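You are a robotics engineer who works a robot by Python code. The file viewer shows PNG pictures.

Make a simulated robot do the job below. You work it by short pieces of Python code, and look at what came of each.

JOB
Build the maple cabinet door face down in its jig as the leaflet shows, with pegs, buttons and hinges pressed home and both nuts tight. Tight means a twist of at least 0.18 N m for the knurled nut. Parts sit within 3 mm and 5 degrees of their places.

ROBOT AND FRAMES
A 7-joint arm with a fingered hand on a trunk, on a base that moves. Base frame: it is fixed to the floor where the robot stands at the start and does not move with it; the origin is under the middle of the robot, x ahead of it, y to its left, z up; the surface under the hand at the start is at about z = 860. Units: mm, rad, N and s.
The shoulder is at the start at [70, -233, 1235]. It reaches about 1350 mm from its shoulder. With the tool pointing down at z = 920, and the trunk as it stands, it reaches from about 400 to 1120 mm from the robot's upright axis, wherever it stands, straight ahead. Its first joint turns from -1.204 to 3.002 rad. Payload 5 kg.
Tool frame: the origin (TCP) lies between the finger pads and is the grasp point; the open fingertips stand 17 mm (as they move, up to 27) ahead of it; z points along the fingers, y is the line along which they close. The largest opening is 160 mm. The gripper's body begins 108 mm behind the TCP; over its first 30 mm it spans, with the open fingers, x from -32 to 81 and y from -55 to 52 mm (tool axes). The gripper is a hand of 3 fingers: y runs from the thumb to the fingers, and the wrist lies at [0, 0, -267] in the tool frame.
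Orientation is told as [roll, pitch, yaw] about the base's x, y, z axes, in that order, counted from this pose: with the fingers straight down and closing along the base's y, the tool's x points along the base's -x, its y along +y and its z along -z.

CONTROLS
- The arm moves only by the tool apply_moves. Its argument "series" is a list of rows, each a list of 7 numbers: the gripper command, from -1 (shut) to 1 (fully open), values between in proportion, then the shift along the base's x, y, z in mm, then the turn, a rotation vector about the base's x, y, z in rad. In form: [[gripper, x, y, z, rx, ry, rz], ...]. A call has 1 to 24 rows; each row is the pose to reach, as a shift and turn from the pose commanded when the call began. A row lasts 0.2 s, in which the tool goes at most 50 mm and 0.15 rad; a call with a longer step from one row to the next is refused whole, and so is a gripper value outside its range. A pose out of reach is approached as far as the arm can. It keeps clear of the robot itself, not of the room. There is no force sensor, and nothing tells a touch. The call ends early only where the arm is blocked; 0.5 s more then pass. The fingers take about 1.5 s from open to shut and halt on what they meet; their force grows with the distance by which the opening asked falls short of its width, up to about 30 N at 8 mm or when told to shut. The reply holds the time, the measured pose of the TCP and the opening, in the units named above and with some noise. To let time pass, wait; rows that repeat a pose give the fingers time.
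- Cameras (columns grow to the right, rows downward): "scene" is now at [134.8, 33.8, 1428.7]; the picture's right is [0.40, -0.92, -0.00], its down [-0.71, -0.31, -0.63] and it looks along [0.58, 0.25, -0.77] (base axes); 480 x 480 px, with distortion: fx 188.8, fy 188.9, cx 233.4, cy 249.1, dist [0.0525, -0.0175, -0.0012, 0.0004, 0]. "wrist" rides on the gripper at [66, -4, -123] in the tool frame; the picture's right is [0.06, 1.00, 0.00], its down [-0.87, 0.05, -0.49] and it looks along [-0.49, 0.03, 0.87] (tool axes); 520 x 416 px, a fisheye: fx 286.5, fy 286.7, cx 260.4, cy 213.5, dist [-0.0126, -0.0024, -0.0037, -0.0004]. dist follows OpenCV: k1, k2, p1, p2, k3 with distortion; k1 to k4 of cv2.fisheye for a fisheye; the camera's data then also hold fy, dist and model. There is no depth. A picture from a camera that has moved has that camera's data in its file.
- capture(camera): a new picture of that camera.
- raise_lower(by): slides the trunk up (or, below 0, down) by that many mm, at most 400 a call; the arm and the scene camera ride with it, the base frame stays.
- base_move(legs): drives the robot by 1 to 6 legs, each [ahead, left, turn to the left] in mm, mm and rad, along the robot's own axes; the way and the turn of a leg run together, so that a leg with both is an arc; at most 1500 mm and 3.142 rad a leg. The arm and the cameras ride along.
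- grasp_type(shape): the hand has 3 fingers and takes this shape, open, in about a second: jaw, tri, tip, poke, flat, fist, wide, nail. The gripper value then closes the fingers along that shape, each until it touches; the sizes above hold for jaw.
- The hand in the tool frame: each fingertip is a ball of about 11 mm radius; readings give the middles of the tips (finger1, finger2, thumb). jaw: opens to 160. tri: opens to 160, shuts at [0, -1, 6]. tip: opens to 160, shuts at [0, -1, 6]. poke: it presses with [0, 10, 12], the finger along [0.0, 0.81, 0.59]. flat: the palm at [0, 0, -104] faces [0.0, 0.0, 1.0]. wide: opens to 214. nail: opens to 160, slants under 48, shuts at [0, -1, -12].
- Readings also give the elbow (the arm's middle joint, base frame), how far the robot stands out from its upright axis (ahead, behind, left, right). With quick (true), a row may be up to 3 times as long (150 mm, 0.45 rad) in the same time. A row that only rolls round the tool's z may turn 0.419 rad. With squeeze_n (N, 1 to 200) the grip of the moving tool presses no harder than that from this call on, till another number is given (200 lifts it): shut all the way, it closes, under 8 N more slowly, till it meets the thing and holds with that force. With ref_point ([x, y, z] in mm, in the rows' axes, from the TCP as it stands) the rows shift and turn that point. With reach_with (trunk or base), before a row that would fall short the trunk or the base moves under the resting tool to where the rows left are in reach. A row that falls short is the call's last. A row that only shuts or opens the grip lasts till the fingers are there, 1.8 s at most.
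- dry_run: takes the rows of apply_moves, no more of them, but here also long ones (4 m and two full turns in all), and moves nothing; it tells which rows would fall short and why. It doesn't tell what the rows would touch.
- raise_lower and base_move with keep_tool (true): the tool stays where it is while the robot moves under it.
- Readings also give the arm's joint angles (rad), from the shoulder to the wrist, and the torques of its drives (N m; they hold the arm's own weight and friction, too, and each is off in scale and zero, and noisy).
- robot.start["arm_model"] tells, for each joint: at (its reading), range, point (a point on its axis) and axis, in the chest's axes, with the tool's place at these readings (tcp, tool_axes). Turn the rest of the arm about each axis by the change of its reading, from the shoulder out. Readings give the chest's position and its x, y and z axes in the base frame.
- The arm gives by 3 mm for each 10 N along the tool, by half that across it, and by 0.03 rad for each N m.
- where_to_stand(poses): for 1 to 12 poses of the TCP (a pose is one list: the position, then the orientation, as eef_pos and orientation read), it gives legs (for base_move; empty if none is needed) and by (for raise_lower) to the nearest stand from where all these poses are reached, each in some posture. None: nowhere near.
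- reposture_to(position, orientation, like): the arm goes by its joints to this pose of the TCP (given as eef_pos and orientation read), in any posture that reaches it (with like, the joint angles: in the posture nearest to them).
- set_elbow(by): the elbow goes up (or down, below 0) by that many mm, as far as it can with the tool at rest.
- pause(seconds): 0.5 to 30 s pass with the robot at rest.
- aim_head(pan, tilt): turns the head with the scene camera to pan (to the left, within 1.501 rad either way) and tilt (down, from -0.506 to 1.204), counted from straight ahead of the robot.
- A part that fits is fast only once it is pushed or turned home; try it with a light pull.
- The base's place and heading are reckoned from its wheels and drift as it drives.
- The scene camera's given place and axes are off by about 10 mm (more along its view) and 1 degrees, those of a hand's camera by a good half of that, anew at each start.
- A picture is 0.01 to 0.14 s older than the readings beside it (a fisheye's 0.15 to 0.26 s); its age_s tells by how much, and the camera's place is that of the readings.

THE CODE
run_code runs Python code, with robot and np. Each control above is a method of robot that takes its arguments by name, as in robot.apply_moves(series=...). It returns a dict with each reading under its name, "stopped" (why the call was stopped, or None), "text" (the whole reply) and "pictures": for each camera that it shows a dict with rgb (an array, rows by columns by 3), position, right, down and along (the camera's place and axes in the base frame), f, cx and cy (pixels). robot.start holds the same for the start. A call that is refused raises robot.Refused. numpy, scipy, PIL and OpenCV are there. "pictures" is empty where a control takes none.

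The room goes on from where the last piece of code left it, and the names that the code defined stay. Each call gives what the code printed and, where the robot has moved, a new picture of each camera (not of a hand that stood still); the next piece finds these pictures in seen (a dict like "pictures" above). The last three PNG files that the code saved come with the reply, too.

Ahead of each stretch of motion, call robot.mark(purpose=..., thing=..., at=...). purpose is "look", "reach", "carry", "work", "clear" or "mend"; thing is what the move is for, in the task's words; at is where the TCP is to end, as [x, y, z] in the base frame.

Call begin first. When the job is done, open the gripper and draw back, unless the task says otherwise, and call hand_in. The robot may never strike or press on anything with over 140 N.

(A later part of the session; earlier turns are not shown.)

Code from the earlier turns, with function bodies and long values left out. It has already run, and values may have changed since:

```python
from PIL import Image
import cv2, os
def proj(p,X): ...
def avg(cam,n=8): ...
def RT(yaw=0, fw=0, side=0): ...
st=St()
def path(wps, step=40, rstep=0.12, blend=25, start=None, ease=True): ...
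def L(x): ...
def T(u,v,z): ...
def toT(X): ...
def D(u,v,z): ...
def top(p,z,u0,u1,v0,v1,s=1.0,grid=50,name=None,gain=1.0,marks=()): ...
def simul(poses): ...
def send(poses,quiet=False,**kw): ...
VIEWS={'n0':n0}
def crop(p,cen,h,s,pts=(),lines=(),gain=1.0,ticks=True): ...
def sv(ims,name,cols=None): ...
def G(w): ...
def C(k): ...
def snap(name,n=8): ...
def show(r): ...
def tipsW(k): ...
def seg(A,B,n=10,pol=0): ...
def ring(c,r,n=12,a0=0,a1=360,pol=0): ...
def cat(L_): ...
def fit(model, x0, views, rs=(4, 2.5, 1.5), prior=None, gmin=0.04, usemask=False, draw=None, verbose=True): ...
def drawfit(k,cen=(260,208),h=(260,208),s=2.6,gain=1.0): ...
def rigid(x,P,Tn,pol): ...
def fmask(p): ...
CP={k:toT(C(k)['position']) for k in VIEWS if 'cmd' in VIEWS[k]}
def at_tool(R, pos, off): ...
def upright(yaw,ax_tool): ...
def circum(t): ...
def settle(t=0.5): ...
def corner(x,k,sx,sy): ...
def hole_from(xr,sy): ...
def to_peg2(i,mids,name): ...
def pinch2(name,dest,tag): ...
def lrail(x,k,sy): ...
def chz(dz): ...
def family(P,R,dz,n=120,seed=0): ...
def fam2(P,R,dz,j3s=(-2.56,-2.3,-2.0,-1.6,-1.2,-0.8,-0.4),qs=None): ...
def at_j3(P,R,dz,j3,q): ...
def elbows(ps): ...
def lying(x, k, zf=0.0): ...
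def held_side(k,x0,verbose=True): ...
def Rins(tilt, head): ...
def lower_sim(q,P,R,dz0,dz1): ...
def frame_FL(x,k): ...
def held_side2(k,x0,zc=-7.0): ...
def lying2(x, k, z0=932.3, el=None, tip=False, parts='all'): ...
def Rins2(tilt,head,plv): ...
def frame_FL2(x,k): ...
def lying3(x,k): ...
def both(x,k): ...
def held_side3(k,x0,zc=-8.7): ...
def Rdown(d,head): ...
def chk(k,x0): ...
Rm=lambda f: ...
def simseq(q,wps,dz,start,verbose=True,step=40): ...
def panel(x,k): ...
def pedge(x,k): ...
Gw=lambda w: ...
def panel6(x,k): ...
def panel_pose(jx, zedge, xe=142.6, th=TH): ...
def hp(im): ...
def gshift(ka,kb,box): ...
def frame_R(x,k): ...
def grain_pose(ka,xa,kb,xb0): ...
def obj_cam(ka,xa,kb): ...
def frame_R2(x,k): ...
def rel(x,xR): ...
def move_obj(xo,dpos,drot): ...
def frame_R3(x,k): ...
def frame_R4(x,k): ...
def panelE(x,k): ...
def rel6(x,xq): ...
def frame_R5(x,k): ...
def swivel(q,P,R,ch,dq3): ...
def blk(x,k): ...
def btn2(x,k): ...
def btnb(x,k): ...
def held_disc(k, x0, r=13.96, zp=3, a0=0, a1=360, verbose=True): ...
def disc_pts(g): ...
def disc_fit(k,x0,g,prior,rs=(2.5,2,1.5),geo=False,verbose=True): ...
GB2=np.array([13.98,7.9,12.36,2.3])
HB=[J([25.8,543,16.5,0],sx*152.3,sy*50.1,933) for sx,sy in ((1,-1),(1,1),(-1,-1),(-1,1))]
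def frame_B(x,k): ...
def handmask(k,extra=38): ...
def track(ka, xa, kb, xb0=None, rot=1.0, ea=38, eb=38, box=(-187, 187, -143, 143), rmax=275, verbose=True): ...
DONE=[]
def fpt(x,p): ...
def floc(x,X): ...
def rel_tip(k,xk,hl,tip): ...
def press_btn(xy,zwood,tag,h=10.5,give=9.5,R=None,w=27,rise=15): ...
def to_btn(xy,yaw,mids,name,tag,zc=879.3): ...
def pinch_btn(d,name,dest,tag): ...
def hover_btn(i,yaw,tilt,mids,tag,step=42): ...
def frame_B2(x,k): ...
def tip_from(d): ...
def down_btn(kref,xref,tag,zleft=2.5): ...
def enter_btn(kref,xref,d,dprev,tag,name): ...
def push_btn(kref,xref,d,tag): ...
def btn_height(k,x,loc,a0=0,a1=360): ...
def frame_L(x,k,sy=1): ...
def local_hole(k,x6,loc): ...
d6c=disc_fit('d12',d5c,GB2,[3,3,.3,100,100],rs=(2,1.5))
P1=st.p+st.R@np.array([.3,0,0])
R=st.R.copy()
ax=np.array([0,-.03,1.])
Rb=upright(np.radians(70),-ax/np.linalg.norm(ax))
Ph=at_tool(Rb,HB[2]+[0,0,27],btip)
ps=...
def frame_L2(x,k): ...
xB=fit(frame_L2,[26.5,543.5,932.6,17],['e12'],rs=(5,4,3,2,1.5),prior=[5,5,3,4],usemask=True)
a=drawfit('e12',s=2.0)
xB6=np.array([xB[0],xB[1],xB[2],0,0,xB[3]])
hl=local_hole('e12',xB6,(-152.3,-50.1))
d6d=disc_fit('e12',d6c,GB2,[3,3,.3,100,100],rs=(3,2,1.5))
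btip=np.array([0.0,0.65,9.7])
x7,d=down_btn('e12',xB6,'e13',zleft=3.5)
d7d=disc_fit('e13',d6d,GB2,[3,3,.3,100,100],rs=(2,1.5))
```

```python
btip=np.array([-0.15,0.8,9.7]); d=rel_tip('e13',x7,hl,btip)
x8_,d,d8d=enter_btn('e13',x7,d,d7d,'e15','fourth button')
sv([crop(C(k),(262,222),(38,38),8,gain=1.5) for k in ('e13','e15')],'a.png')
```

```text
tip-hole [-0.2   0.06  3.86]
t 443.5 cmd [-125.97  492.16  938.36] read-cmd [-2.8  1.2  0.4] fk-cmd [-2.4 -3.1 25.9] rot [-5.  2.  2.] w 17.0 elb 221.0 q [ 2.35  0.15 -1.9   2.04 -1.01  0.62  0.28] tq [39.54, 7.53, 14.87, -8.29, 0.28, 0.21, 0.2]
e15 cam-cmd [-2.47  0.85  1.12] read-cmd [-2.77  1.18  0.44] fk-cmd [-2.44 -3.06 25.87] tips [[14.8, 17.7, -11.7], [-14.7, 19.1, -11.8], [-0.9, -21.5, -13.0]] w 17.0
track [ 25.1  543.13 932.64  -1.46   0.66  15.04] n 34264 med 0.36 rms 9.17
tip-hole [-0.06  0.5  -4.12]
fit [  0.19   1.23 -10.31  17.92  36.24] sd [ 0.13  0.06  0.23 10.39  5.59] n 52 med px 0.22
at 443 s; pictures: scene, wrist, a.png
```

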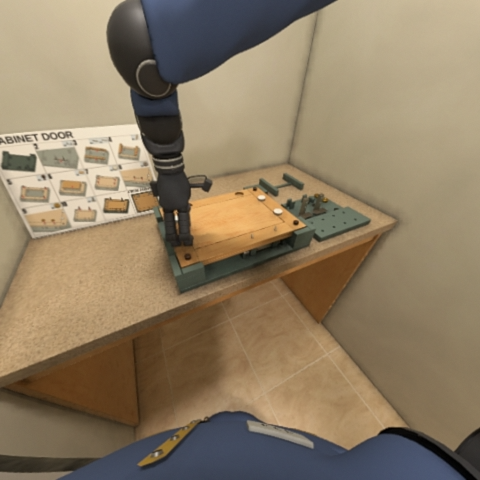

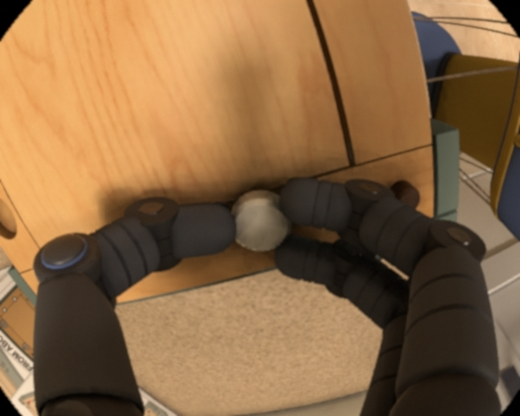

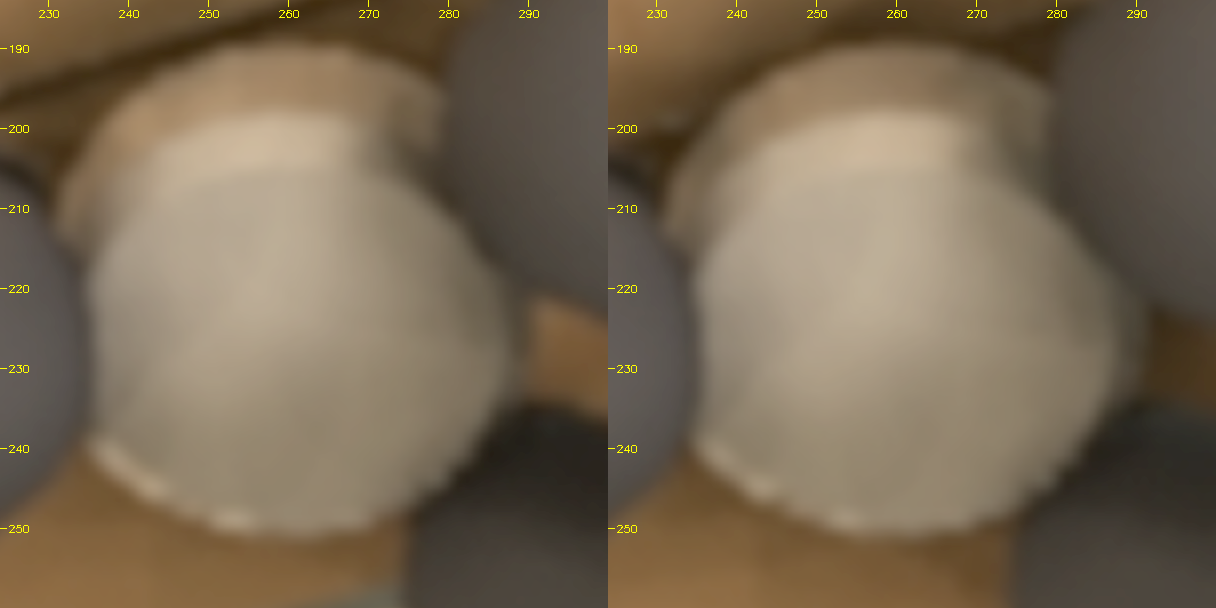

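```python
x9_,d=push_btn('e15',x8_,d,'e16')
d9d=disc_fit('e16',d8d,GB2,[3,3,.3,100,100],rs=(3,2,1.5))
if d[2]<-8.5 and abs(d9d[2]-d8d[2])<2:
    hx=fpt(x9_,hl); DONE.append((-152.3,-50.1,22))
    press_btn(hx[:2],932.6,'e17',R=RT(np.radians(70)),give=10.3)
    x10_=track('e16',x9_,'e17',xb0=x9_-[0,0,7,0,0,0]); th=tipsW('e17')[2]-fpt(x10_,hl); print('thumb-hole',th)
    sv([crop(C('e16'),(262,222),(38,38),8,gain=1.5),crop(C('e17'),(215,215),(40,40),7,gain=1.5)],'a.png')
```

```text
t 444.6 cmd [-125.93  491.81  932.08] read-cmd [-3.   1.1  0.9] fk-cmd [-3.2 -2.9 26.9] rot [-2.  4.  3.] w 17.3 elb 220.0 q [ 2.34  0.15 -1.9   2.04 -1.01  0.61  0.29] tq [38.85, 7.53, 13.93, -7.75, 0.17, 0.07, 0.2]
e16 cam-cmd [-3.18 -0.56  0.82] read-cmd [-2.98  1.06  0.92] fk-cmd [-3.23 -2.86 26.85] tips [[14.7, 19.5, -12.4], [-14.7, 19.1, -11.8], [-0.9, -21.5, -13.0]] w 17.3
track [ 25.52 542.99 932.06  -1.52   1.38  15.58] n 33155 med 0.38 rms 9.21
tip-hole [-0.47  0.39 -9.93]
fit [  0.07   1.55 -10.22  17.53  21.65] sd [ 0.13  0.06  0.23 10.97  5.92] n 53 med px 0.2
t 447.0 cmd [-134.72  466.46  932.  ] read-cmd [-3.9  2.   7. ] fk-cmd [-3.6 -1.8 32.1] rot [16. -2. -1.] w 28.2 elb 222.0 q [ 2.36  0.16 -1.85  2.11 -1.02  0.57  0.36] tq [27.56, 1.43, 9.12, -2.31, 1.1, 1.27, 0.15]
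e17 cam-cmd [-3.65  2.09  8.31] read-cmd [-3.89  2.05  7.  ] fk-cmd [-3.57 -1.76 32.14] tips [[15.2, 24.0, -11.6], [-14.9, 24.1, -11.9], [0.0, -24.0, -14.3]] w 28.2
track [ 26.11 541.46 926.1    0.08  -0.84  14.35] n 29376 med 0.66 rms 9.84
thumb-hole [-1.07 -0.33 20.75]
at 447 s; pictures: scene, wrist, a.png
```

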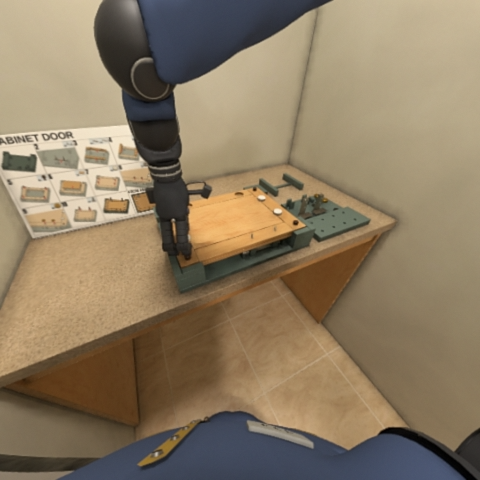

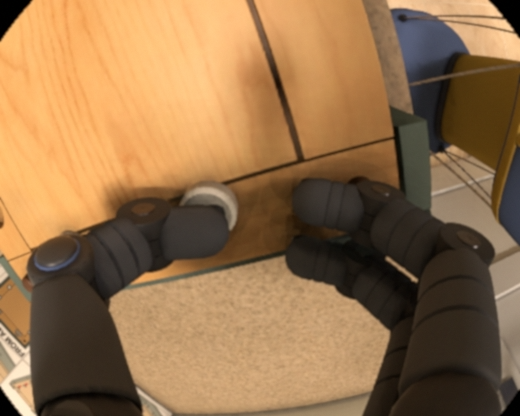

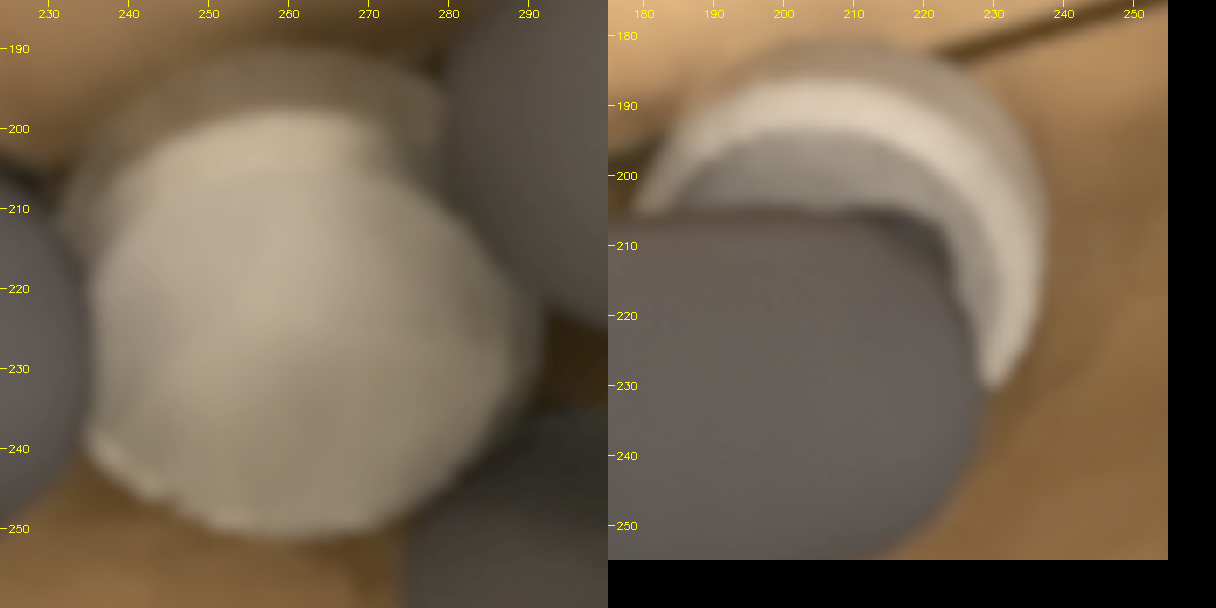

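```python
def views_of(X,maxd=230,minang=0):
    c=[]
    for k in VIEWS:
        p=C(k); cp=toT(p['position']); uv=proj(p,T(*X)); d=np.linalg.norm(cp-X); an=np.degrees(np.arccos((cp[2]-X[2])/d))
        if 15<uv[0]<505 and 15<uv[1]<401 and d<maxd and an>=minang and np.hypot(uv[0]-260,uv[1]-213)<285 and not fmask(p)[int(uv[1]),int(uv[0])]: c.append((round(d),k,uv.round().astype(int).tolist(),round(an)))
    return sorted(c)
ims=[]
for X in ([460,501,871],[411,563,871],[467,567,875],[466,610,875]):
    c=views_of(np.array(X,float),260,25); sel=[];sn=set()
    for t in c:
        key=(round(t[2][0]/30),round(t[2][1]/30))
        if key not in sn: sn.add(key); sel.append(t)
    print(X,sel[:6]); row=[crop(C(t[1]),t[2],(24,24),6.5,gain=1.5) for t in sel[:6]]
    while len(row)<6: row.append(np.zeros((312,312,3),np.uint8))
    ims+=row
sv(ims,'a.png',cols=6)
```

```text
[460, 501, 871] [(145, 'q18a', [112, 80], 29), (170, 'h2', [458, 28], 39), (181, 'e10', [73, 207], 45), (208, 'h12', [84, 49], 34), (226, 'h1', [405, 30], 29), (236, 'h10', [130, 319], 56)]
[411, 563, 871] [(161, 'c10', [443, 139], 38), (170, 'h9', [198, 306], 49), (184, 'h10', [203, 283], 45), (195, 'c11', [410, 124], 31), (211, 'e10', [132, 302], 53), (216, 'q11', [84, 29], 35)]
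[467, 567, 875] [(208, 'h12', [89, 144], 36), (213, 'h9', [209, 361], 60), (213, 'q18', [83, 20], 36), (219, 'c11', [431, 196], 42), (223, 'h10', [212, 339], 55), (249, 'h11', [117, 127], 30)]
[466, 610, 875] [(212, 'h9', [270, 364], 60), (218, 'h13', [105, 200], 39), (222, 'h10', [269, 342], 55), (234, 'h14', [117, 188], 36)]
at 447 s; pictures: a.png
```

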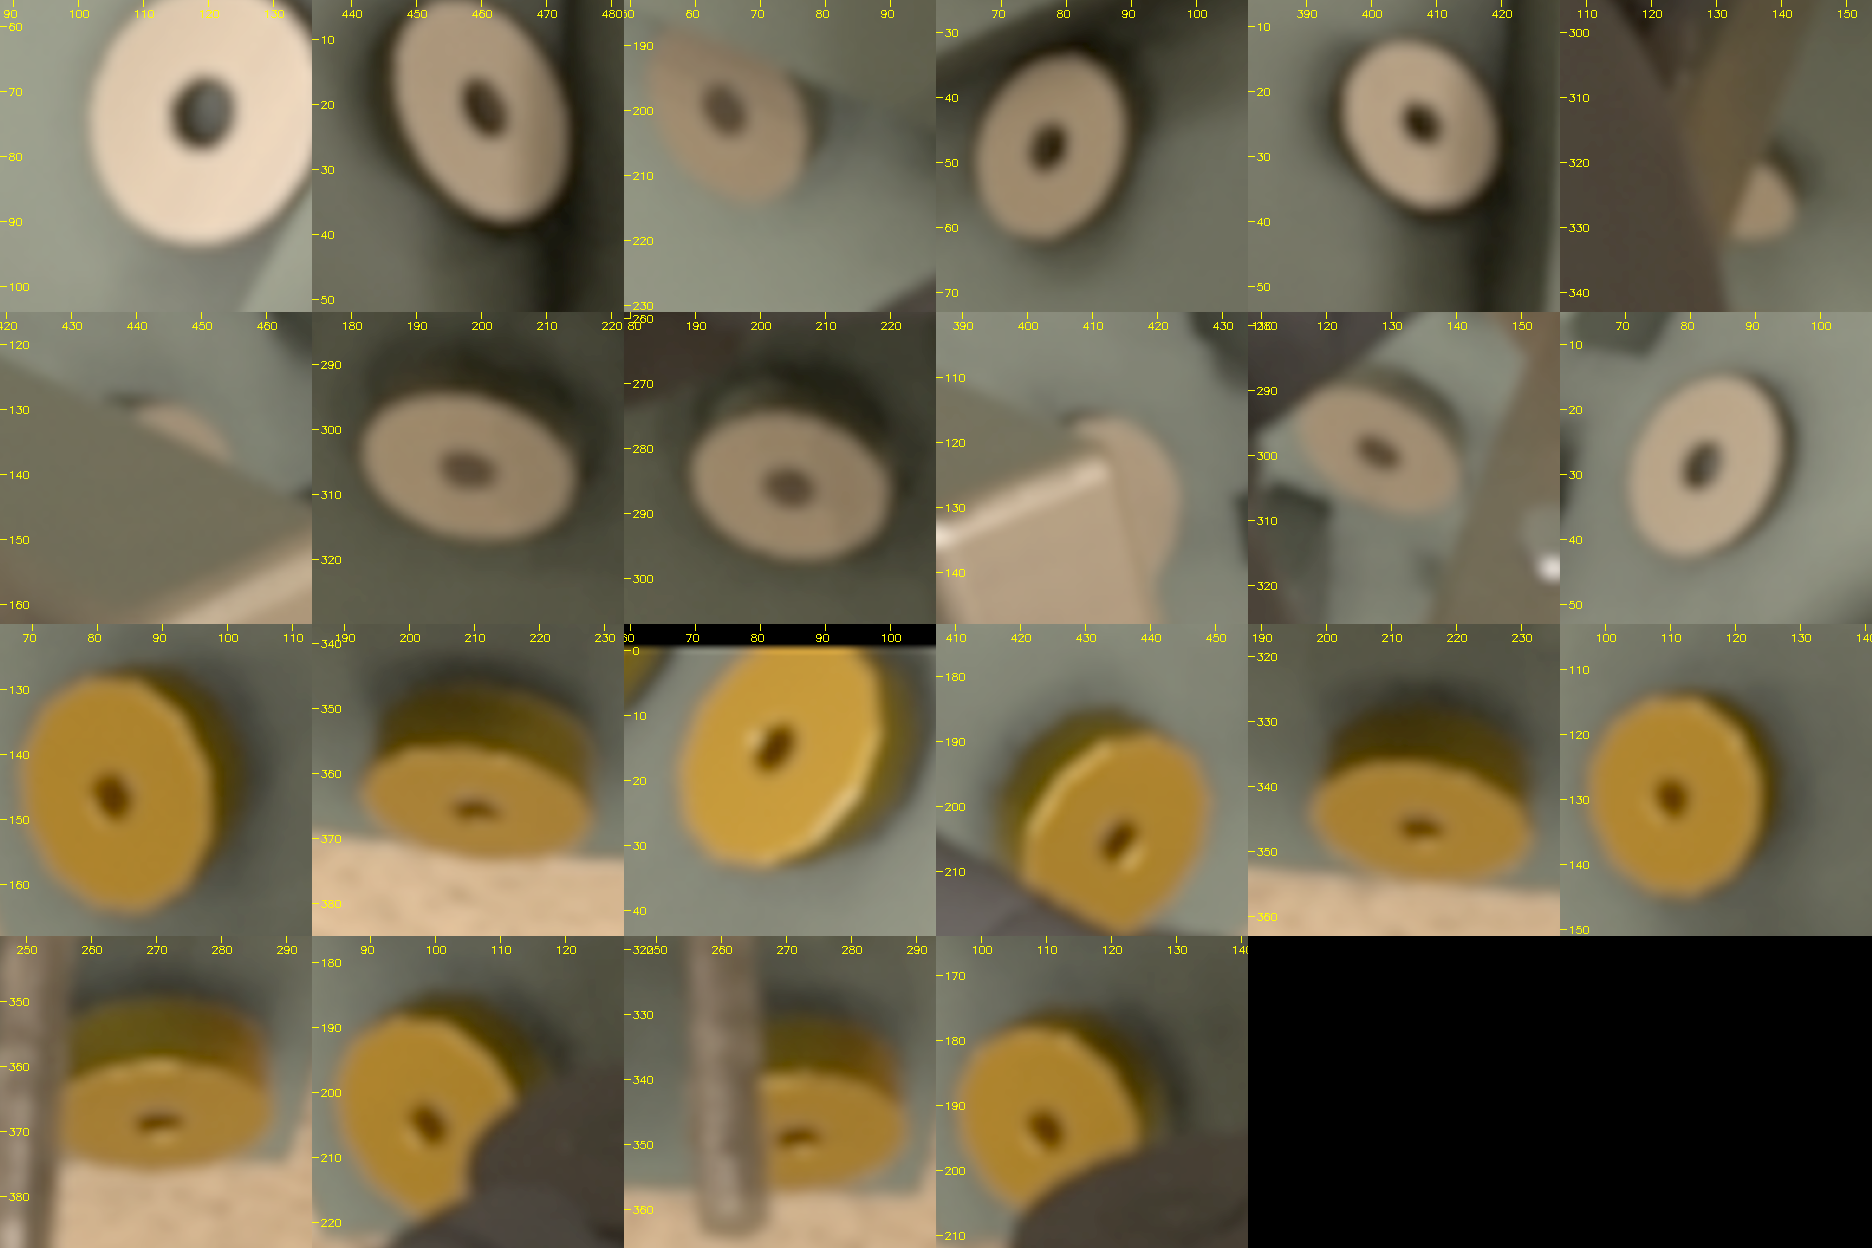

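```python
import inspect
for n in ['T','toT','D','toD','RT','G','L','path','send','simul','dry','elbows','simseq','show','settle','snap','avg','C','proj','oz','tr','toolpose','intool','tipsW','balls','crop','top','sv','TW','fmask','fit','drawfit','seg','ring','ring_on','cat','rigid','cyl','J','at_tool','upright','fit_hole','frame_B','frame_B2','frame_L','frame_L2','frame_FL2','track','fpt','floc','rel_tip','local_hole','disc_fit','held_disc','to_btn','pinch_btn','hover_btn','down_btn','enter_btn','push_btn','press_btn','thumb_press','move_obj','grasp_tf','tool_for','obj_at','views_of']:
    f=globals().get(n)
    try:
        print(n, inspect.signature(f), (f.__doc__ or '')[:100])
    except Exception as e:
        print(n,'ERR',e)
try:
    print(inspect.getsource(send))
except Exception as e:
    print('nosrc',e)
print(st.p, toT(st.p), st.g)
print(st.last['text'])
```

```text
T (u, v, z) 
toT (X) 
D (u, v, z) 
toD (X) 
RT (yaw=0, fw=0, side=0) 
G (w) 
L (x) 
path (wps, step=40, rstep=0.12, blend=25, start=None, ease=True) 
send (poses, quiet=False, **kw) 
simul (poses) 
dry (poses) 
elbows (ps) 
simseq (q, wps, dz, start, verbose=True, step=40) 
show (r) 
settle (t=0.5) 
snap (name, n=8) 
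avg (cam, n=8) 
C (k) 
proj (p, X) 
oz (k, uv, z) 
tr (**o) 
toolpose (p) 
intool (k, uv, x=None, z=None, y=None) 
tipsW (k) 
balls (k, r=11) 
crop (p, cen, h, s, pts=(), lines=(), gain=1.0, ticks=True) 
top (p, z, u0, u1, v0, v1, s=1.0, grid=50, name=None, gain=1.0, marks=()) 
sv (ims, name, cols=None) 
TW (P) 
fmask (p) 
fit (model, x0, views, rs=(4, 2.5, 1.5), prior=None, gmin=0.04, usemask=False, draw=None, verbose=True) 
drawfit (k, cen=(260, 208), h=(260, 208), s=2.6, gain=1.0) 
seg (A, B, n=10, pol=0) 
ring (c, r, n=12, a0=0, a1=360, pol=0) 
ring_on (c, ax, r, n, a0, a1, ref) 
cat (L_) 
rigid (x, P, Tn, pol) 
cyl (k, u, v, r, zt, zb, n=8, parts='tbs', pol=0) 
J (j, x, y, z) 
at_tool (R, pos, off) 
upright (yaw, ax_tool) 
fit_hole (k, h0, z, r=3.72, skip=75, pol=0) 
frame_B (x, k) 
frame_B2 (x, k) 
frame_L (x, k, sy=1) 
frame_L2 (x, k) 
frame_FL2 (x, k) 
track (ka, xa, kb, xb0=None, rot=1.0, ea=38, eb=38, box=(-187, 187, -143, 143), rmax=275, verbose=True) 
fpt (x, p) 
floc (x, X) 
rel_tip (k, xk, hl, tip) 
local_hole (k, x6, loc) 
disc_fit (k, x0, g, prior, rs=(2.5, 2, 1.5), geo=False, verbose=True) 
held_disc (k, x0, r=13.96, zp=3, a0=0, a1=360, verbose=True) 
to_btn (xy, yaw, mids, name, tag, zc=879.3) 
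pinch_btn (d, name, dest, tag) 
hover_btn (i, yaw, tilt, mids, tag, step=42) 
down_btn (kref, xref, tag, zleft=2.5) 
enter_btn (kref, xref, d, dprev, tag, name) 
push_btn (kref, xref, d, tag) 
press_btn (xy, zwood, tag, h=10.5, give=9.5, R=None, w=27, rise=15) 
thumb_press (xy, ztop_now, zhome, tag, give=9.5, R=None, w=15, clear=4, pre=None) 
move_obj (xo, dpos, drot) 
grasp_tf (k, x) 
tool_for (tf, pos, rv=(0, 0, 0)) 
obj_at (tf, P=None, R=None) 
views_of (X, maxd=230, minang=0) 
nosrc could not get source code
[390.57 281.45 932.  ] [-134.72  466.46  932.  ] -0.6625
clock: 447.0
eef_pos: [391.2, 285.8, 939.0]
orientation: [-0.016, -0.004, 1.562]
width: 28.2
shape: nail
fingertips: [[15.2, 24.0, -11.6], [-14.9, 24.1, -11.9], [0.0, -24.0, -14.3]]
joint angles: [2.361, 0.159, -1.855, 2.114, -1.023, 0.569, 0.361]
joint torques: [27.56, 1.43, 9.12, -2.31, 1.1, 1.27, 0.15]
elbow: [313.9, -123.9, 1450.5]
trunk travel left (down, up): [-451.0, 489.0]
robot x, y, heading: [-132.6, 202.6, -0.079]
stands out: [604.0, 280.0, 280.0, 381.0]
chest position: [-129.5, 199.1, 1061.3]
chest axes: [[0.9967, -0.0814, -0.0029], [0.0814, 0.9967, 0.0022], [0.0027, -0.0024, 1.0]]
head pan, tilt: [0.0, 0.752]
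at 447 s; pictures: none, as the robot has not moved
```

```python
import dis, io, contextlib
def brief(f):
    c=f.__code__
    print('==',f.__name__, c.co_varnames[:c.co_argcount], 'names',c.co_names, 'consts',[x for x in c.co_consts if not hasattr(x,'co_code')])
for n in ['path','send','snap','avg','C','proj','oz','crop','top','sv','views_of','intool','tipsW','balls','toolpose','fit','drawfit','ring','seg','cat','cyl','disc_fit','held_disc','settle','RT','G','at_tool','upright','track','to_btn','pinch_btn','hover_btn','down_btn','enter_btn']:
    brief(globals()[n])
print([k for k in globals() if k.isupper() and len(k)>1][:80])
```

```text
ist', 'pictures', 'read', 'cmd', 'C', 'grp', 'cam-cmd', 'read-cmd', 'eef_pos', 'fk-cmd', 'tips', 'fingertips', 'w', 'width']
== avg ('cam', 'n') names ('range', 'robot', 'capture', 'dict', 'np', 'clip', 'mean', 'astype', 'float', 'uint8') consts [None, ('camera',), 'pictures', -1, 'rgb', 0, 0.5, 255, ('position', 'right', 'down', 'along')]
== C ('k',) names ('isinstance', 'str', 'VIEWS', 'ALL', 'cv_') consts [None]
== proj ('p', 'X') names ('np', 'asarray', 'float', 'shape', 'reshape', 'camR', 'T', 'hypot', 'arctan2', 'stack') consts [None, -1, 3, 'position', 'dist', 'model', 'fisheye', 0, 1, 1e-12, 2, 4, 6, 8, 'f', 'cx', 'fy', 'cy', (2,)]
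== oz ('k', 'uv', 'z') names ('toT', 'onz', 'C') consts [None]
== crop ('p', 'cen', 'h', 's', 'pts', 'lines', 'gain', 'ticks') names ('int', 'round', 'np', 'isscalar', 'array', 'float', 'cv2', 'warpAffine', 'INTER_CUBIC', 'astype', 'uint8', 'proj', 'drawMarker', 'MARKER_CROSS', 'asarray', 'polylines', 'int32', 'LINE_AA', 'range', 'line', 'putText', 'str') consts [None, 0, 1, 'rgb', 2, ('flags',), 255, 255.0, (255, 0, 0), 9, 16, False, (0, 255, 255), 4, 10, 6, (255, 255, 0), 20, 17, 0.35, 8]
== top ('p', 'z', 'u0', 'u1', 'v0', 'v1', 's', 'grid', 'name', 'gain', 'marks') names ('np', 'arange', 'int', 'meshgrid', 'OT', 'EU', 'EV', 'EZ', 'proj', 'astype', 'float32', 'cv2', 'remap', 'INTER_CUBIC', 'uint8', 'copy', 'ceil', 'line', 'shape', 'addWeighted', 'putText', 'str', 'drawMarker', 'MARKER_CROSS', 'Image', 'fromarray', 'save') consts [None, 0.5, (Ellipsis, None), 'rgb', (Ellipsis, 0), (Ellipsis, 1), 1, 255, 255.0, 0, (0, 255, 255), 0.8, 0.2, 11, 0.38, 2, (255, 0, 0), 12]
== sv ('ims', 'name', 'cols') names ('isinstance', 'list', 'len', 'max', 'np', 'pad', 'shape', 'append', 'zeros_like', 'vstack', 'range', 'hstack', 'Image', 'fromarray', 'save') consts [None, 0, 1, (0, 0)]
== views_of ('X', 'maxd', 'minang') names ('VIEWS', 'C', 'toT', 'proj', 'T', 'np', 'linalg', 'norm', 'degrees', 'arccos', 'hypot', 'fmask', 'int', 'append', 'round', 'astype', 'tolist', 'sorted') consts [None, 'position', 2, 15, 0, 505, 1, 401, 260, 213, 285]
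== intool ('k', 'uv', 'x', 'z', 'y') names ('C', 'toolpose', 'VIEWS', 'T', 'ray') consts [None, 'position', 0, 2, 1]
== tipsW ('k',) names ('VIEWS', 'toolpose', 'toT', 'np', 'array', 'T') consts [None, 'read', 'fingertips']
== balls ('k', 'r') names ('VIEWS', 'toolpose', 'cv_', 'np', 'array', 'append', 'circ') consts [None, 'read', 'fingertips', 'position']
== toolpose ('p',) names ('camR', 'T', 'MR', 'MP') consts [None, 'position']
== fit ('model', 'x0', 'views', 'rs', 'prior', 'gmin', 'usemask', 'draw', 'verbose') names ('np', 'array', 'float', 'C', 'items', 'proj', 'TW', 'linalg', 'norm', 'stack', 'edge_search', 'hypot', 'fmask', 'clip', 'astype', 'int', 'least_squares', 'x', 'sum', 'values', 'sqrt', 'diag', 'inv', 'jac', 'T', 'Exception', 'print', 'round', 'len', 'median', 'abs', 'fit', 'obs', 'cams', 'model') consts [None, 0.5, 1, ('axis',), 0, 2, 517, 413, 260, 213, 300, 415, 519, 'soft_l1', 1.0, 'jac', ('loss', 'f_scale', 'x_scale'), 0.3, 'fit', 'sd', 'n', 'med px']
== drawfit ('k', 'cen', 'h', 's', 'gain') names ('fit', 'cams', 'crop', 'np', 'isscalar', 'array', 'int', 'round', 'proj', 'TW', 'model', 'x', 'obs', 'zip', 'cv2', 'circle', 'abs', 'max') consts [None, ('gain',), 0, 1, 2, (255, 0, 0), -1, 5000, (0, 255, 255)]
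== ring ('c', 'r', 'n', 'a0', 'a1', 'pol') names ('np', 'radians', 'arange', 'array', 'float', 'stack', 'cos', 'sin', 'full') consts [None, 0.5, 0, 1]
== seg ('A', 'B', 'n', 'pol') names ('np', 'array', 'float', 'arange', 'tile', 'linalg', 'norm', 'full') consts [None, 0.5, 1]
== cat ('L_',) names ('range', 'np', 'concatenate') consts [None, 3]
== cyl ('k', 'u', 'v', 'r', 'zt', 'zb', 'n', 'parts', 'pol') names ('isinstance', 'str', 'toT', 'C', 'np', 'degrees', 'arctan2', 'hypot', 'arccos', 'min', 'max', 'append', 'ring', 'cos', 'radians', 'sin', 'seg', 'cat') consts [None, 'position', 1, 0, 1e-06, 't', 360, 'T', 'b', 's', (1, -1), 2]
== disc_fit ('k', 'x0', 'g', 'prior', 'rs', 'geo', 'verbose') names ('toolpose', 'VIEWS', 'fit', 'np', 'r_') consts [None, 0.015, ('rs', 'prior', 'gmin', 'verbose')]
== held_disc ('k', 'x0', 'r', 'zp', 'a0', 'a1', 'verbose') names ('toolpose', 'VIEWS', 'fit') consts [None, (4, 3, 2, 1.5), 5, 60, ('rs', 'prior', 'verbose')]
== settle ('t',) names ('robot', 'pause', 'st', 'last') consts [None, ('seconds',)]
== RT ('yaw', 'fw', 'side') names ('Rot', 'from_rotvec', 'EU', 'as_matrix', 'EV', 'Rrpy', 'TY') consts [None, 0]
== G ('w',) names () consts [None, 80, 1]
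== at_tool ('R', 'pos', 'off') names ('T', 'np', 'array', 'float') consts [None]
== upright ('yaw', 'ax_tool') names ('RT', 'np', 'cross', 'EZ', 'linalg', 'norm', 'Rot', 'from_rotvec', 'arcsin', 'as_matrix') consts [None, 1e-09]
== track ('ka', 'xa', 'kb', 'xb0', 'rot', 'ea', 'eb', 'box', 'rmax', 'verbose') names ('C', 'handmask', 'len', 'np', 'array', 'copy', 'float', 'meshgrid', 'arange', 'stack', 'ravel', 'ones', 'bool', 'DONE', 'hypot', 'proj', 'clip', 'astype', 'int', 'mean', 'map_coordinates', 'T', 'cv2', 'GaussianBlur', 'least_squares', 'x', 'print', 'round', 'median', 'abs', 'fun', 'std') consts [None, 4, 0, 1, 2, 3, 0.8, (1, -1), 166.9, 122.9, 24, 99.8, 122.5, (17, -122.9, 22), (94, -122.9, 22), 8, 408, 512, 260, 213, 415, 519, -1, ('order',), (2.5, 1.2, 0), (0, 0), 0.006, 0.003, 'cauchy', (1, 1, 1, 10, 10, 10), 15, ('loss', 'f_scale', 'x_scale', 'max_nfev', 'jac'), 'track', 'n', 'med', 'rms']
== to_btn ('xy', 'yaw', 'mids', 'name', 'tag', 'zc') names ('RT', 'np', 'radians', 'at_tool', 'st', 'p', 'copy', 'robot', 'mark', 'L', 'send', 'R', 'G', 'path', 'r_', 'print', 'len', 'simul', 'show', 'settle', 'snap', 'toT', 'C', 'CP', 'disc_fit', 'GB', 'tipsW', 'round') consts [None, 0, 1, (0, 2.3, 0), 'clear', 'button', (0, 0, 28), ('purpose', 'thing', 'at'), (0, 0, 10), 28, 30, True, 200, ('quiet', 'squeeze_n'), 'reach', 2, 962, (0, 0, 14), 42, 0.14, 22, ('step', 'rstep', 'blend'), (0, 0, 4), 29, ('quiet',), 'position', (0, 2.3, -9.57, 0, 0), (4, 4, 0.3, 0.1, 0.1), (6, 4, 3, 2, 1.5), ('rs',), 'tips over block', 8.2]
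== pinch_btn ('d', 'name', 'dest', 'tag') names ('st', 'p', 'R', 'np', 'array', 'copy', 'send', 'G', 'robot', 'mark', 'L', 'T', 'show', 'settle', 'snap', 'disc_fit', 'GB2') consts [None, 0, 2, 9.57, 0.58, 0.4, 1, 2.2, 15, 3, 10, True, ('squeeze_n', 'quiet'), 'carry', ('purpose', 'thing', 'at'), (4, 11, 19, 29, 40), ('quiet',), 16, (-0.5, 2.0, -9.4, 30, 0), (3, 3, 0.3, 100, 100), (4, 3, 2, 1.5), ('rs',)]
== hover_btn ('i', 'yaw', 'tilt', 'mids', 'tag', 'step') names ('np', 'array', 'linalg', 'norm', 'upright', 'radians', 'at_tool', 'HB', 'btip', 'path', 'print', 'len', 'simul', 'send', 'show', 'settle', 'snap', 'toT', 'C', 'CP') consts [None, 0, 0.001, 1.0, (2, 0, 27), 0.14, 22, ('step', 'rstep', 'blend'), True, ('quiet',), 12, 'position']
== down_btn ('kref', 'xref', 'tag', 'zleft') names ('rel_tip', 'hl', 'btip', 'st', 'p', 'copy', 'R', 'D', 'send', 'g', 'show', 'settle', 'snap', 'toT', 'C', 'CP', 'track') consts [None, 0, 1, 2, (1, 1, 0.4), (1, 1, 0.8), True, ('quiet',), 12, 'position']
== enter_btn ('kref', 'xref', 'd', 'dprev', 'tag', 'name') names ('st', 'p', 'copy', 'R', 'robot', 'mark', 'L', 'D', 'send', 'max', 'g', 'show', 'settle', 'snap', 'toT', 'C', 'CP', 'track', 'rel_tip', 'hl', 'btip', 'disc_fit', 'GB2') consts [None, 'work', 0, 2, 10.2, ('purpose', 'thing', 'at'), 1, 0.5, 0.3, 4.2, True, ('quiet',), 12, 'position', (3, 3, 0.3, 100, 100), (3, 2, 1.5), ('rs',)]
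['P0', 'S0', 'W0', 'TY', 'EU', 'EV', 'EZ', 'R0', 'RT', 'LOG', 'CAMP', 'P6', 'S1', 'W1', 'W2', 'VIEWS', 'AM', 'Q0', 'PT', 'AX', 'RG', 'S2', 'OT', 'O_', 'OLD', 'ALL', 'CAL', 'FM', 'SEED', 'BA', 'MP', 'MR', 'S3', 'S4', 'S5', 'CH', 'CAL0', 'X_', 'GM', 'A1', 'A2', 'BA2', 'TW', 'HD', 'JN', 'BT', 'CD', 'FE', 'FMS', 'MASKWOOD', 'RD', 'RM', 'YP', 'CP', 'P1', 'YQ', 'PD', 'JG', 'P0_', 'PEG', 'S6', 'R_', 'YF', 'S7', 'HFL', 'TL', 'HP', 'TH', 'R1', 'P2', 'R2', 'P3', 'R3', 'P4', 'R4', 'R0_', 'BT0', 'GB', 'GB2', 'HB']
at 447 s; pictures: none, as the robot has not moved
```

```python
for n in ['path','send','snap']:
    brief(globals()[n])
print(views_of((460,501,866),230,0))
print(list(VIEWS)[-40:])
```

```text
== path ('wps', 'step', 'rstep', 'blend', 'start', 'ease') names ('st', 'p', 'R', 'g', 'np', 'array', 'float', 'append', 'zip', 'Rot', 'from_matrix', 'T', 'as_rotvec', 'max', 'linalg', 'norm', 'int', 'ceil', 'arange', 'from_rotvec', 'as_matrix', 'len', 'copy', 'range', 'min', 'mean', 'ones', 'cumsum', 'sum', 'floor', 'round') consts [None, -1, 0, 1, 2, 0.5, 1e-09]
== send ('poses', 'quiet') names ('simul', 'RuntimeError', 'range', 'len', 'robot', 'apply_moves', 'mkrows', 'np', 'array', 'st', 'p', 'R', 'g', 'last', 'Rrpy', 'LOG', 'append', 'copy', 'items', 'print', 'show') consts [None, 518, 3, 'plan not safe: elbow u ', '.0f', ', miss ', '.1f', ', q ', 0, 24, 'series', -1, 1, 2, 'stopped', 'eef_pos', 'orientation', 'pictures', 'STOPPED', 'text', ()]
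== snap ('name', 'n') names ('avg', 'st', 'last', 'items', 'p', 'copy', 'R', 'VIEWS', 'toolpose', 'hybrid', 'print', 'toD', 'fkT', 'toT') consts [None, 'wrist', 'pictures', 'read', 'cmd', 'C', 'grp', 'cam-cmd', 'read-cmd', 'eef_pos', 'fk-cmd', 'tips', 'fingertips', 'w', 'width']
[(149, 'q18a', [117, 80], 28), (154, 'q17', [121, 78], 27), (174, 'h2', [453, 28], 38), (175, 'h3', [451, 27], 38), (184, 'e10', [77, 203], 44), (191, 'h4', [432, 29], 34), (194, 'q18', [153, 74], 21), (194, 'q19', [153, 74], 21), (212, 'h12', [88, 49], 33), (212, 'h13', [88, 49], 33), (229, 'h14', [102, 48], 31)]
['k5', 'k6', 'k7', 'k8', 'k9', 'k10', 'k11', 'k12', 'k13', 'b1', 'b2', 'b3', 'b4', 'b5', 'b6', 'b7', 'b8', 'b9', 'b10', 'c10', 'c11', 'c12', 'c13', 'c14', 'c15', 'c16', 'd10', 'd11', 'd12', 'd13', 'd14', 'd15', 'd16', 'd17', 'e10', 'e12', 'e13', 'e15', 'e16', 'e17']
at 447 s; pictures: none, as the robot has not moved
```

```python
ims=[]
for k in ['q18a','h2','e10','d10','c10','b1']:
    try:
        ims.append(cv2.resize(C(k)['rgb'],None,fx=1.25,fy=1.25,interpolation=cv2.INTER_CUBIC))
    except Exception as e: print(k,e)
sv(ims,'rev1.png',cols=3)
sc=avg('scene',8)
Image.fromarray(cv2.resize(sc['rgb'],None,fx=2,fy=2,interpolation=cv2.INTER_CUBIC)).save('rev2.png')
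```

```text
at 447 s; pictures: rev1.png, rev2.png
```

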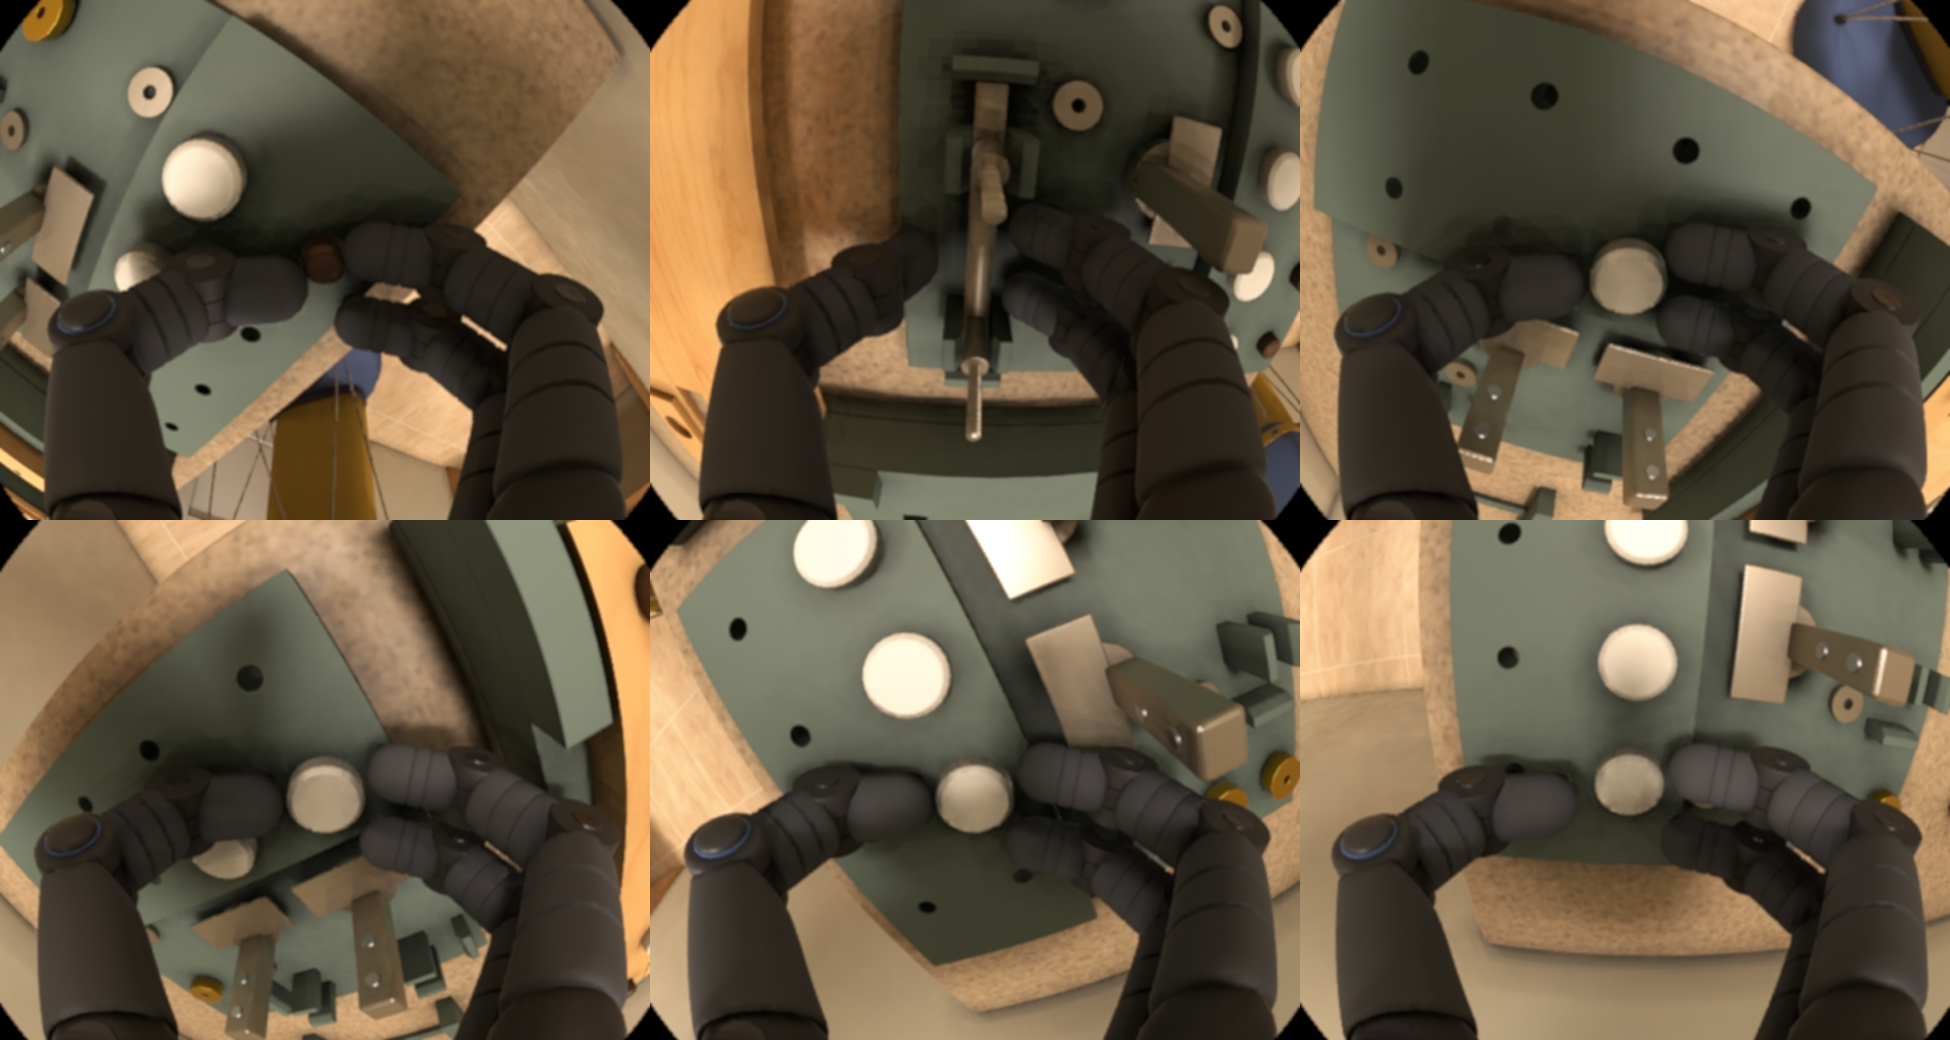

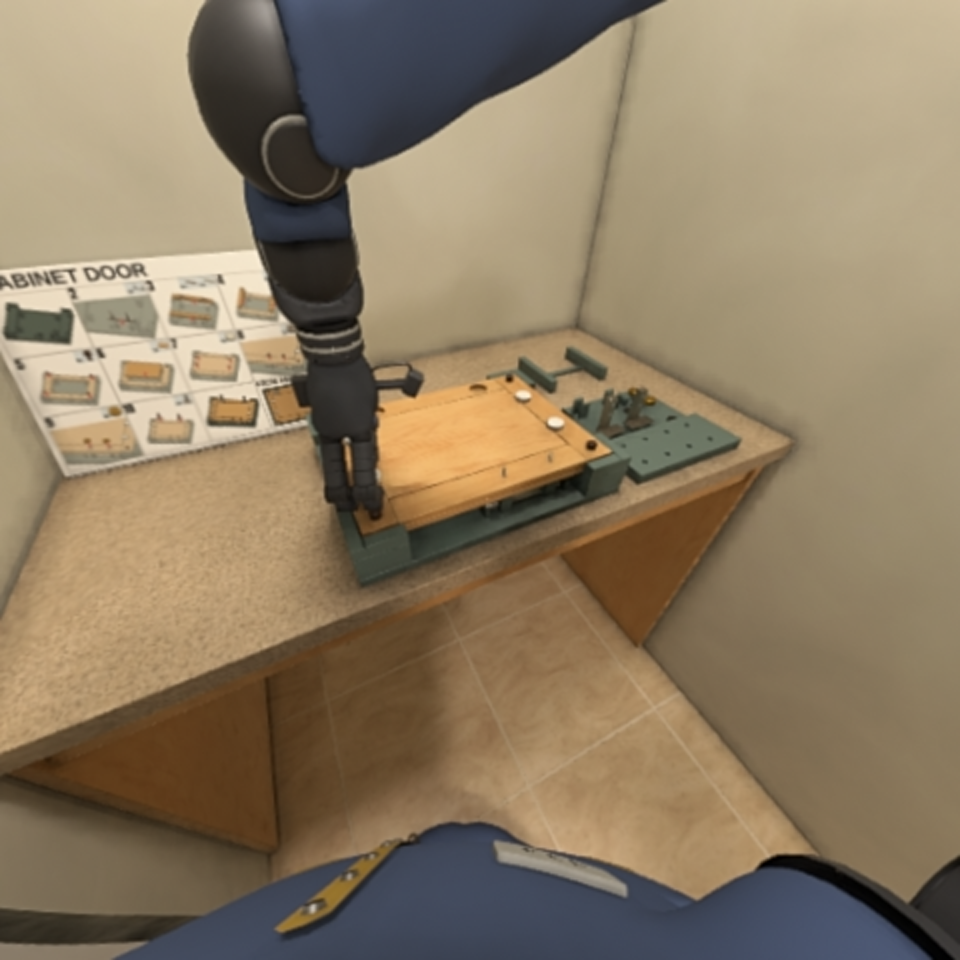

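```python
print(views_of((410,563,866),260,0))
print(views_of((467,567,870),260,0))
ims=[]
for k in ['q18a','h2','h4','q18']:
    ims.append(top(C(k),869,360,520,470,640,s=4,grid=20,gain=1.3))
sv(ims,'rev3.png',cols=2)
```

```text
[(142, 'h2', [337, 90], 16), (143, 'h3', [335, 89], 15), (162, 'h4', [326, 86], 14), (165, 'c10', [438, 135], 37), (171, 'b2', [452, 138], 40), (171, 'b3', [452, 138], 40), (173, 'h9', [200, 299], 48), (176, 'h8', [200, 293], 47), (179, 'b4', [443, 133], 38), (180, 'h7', [201, 288], 46), (185, 'q9', [49, 27], 42), (187, 'b1', [435, 135], 36), (187, 'h10', [204, 277], 43), (190, 'h12', [166, 122], 21), (190, 'h13', [166, 122], 21), (199, 'c11', [407, 121], 30), (202, 'b5', [420, 122], 33), (203, 'q17', [18, 103], 47), (206, 'h1', [314, 79], 11), (208, 'h14', [175, 116], 19), (214, 'e10', [136, 298], 52), (220, 'q11', [87, 31], 34), (224, 'h5', [307, 79], 10), (234, 'q18', [59, 91], 39), (234, 'q19', [59, 91], 39), (235, 'h11', [182, 109], 17), (250, 'd10', [217, 355], 58)]
[(212, 'h12', [92, 142], 35), (212, 'h13', [92, 142], 35), (215, 'h9', [210, 356], 59), (217, 'q18', [87, 20], 35), (217, 'q19', [87, 20], 35), (218, 'h8', [210, 350], 57), (220, 'h7', [211, 345], 56), (223, 'c11', [428, 193], 41), (226, 'h10', [213, 334], 54), (229, 'h14', [105, 135], 32), (253, 'h11', [119, 125], 29)]
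at 447 s; pictures: rev3.png
```

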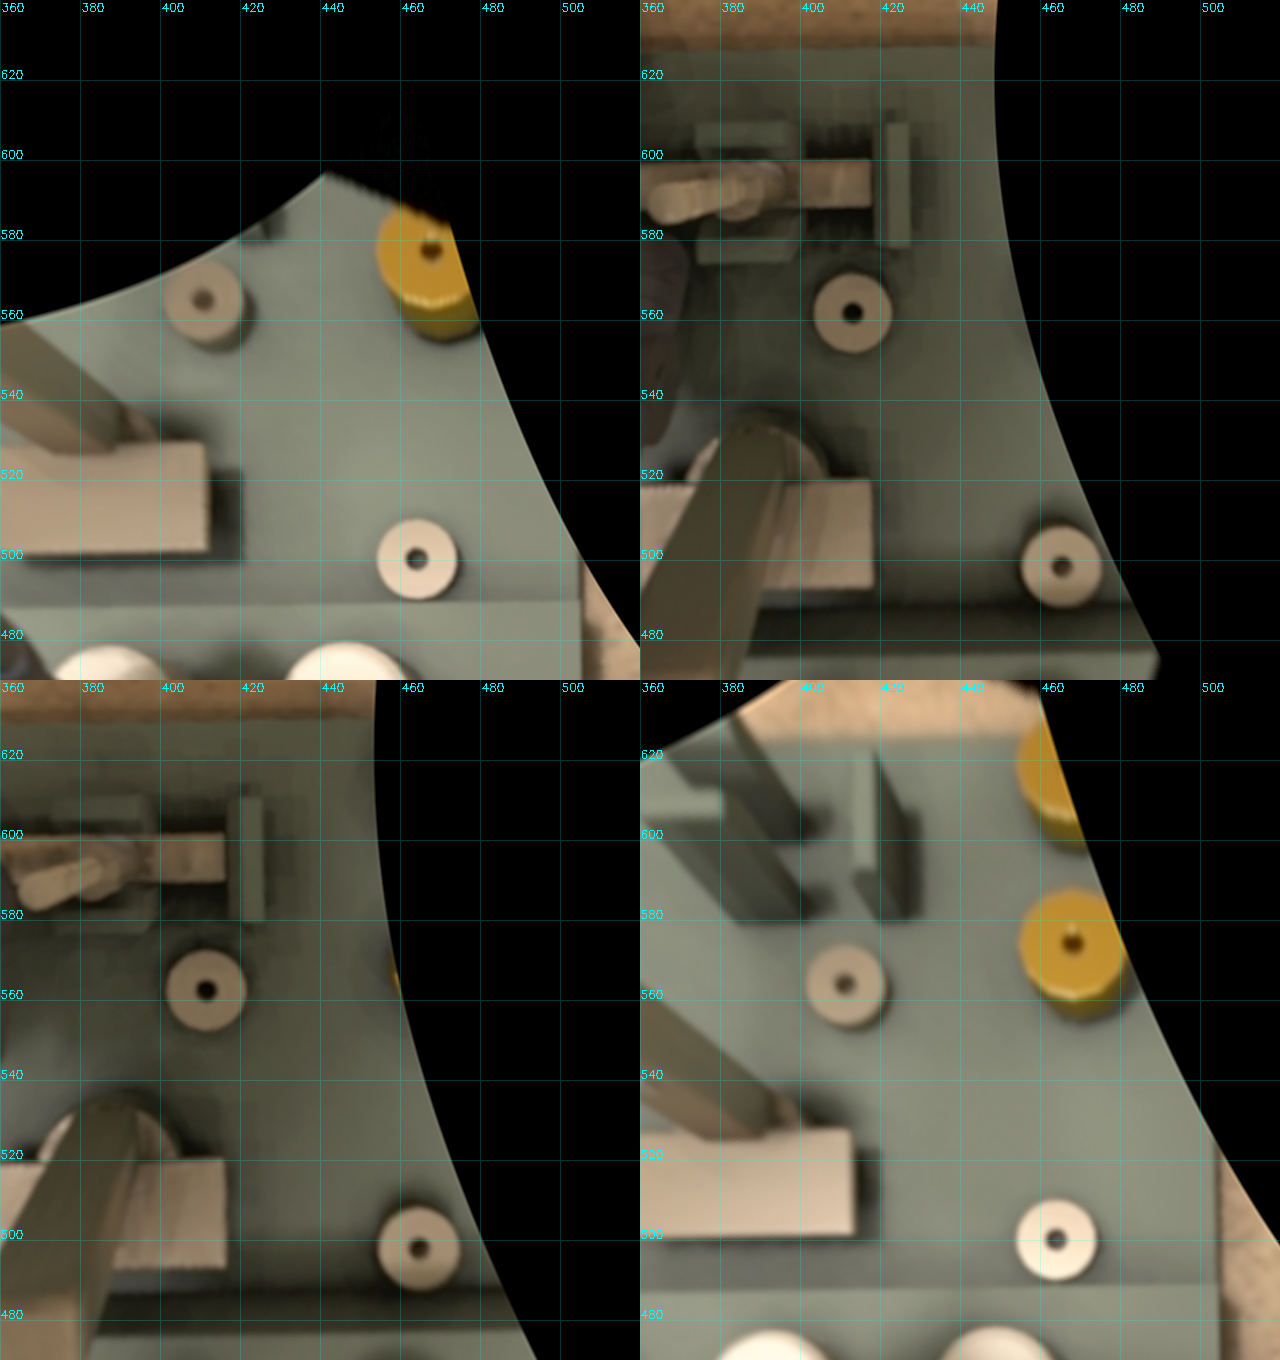

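```python
ims=[]
for k,X in [('h9',(410,563,868)),('h8',(410,563,868)),('e10',(410,563,868)),('b2',(410,563,868)),('q18a',(410,563,868)),('h2',(460,501,868)),('e10',(460,501,868)),('h4',(460,501,868)),('h12',(467,567,872)),('h9',(467,567,872)),('q18',(467,567,872)),('c11',(467,567,872))]:
    p=C(k); uv=proj(p,T(*X))
    print(k,X,toT(p['position']).round(1),uv.round(1))
    ims.append(crop(p,uv,26,8,gain=1.4))
sv(ims,'rev4.png',cols=4)
```

```text
h9 (410, 563, 868) [284.7 589.  982. ] [199.  301.2]
h8 (410, 563, 868) [284.7 589.8 987.3] [199.5 294.9]
e10 (410, 563, 868) [385.2 396.1 997.9] [134.8 299.8]
b2 (410, 563, 868) [390.7 455.2 997.9] [453.9 139. ]
q18a (410, 563, 868) [503.7 447.5 997.9] [ 10.9 106.5]
h2 (460, 501, 868) [ 417.1  600.5 1002.5] [455.3  27.8]
e10 (460, 501, 868) [385.2 396.1 997.9] [ 75.1 204.5]
h4 (460, 501, 868) [ 417.2  600.3 1023.6] [433.5  28.7]
h12 (467, 567, 872) [ 348.7  535.8 1043.4] [ 90.8 142.9]
h9 (467, 567, 872) [284.7 589.  982. ] [209.6 357.8]
q18 (467, 567, 872) [ 503.3  448.3 1047.9] [85.3 20. ]
c11 (467, 567, 872) [ 345.4  486.7 1038.2] [429.5 194.3]
at 447 s; pictures: rev4.png
```

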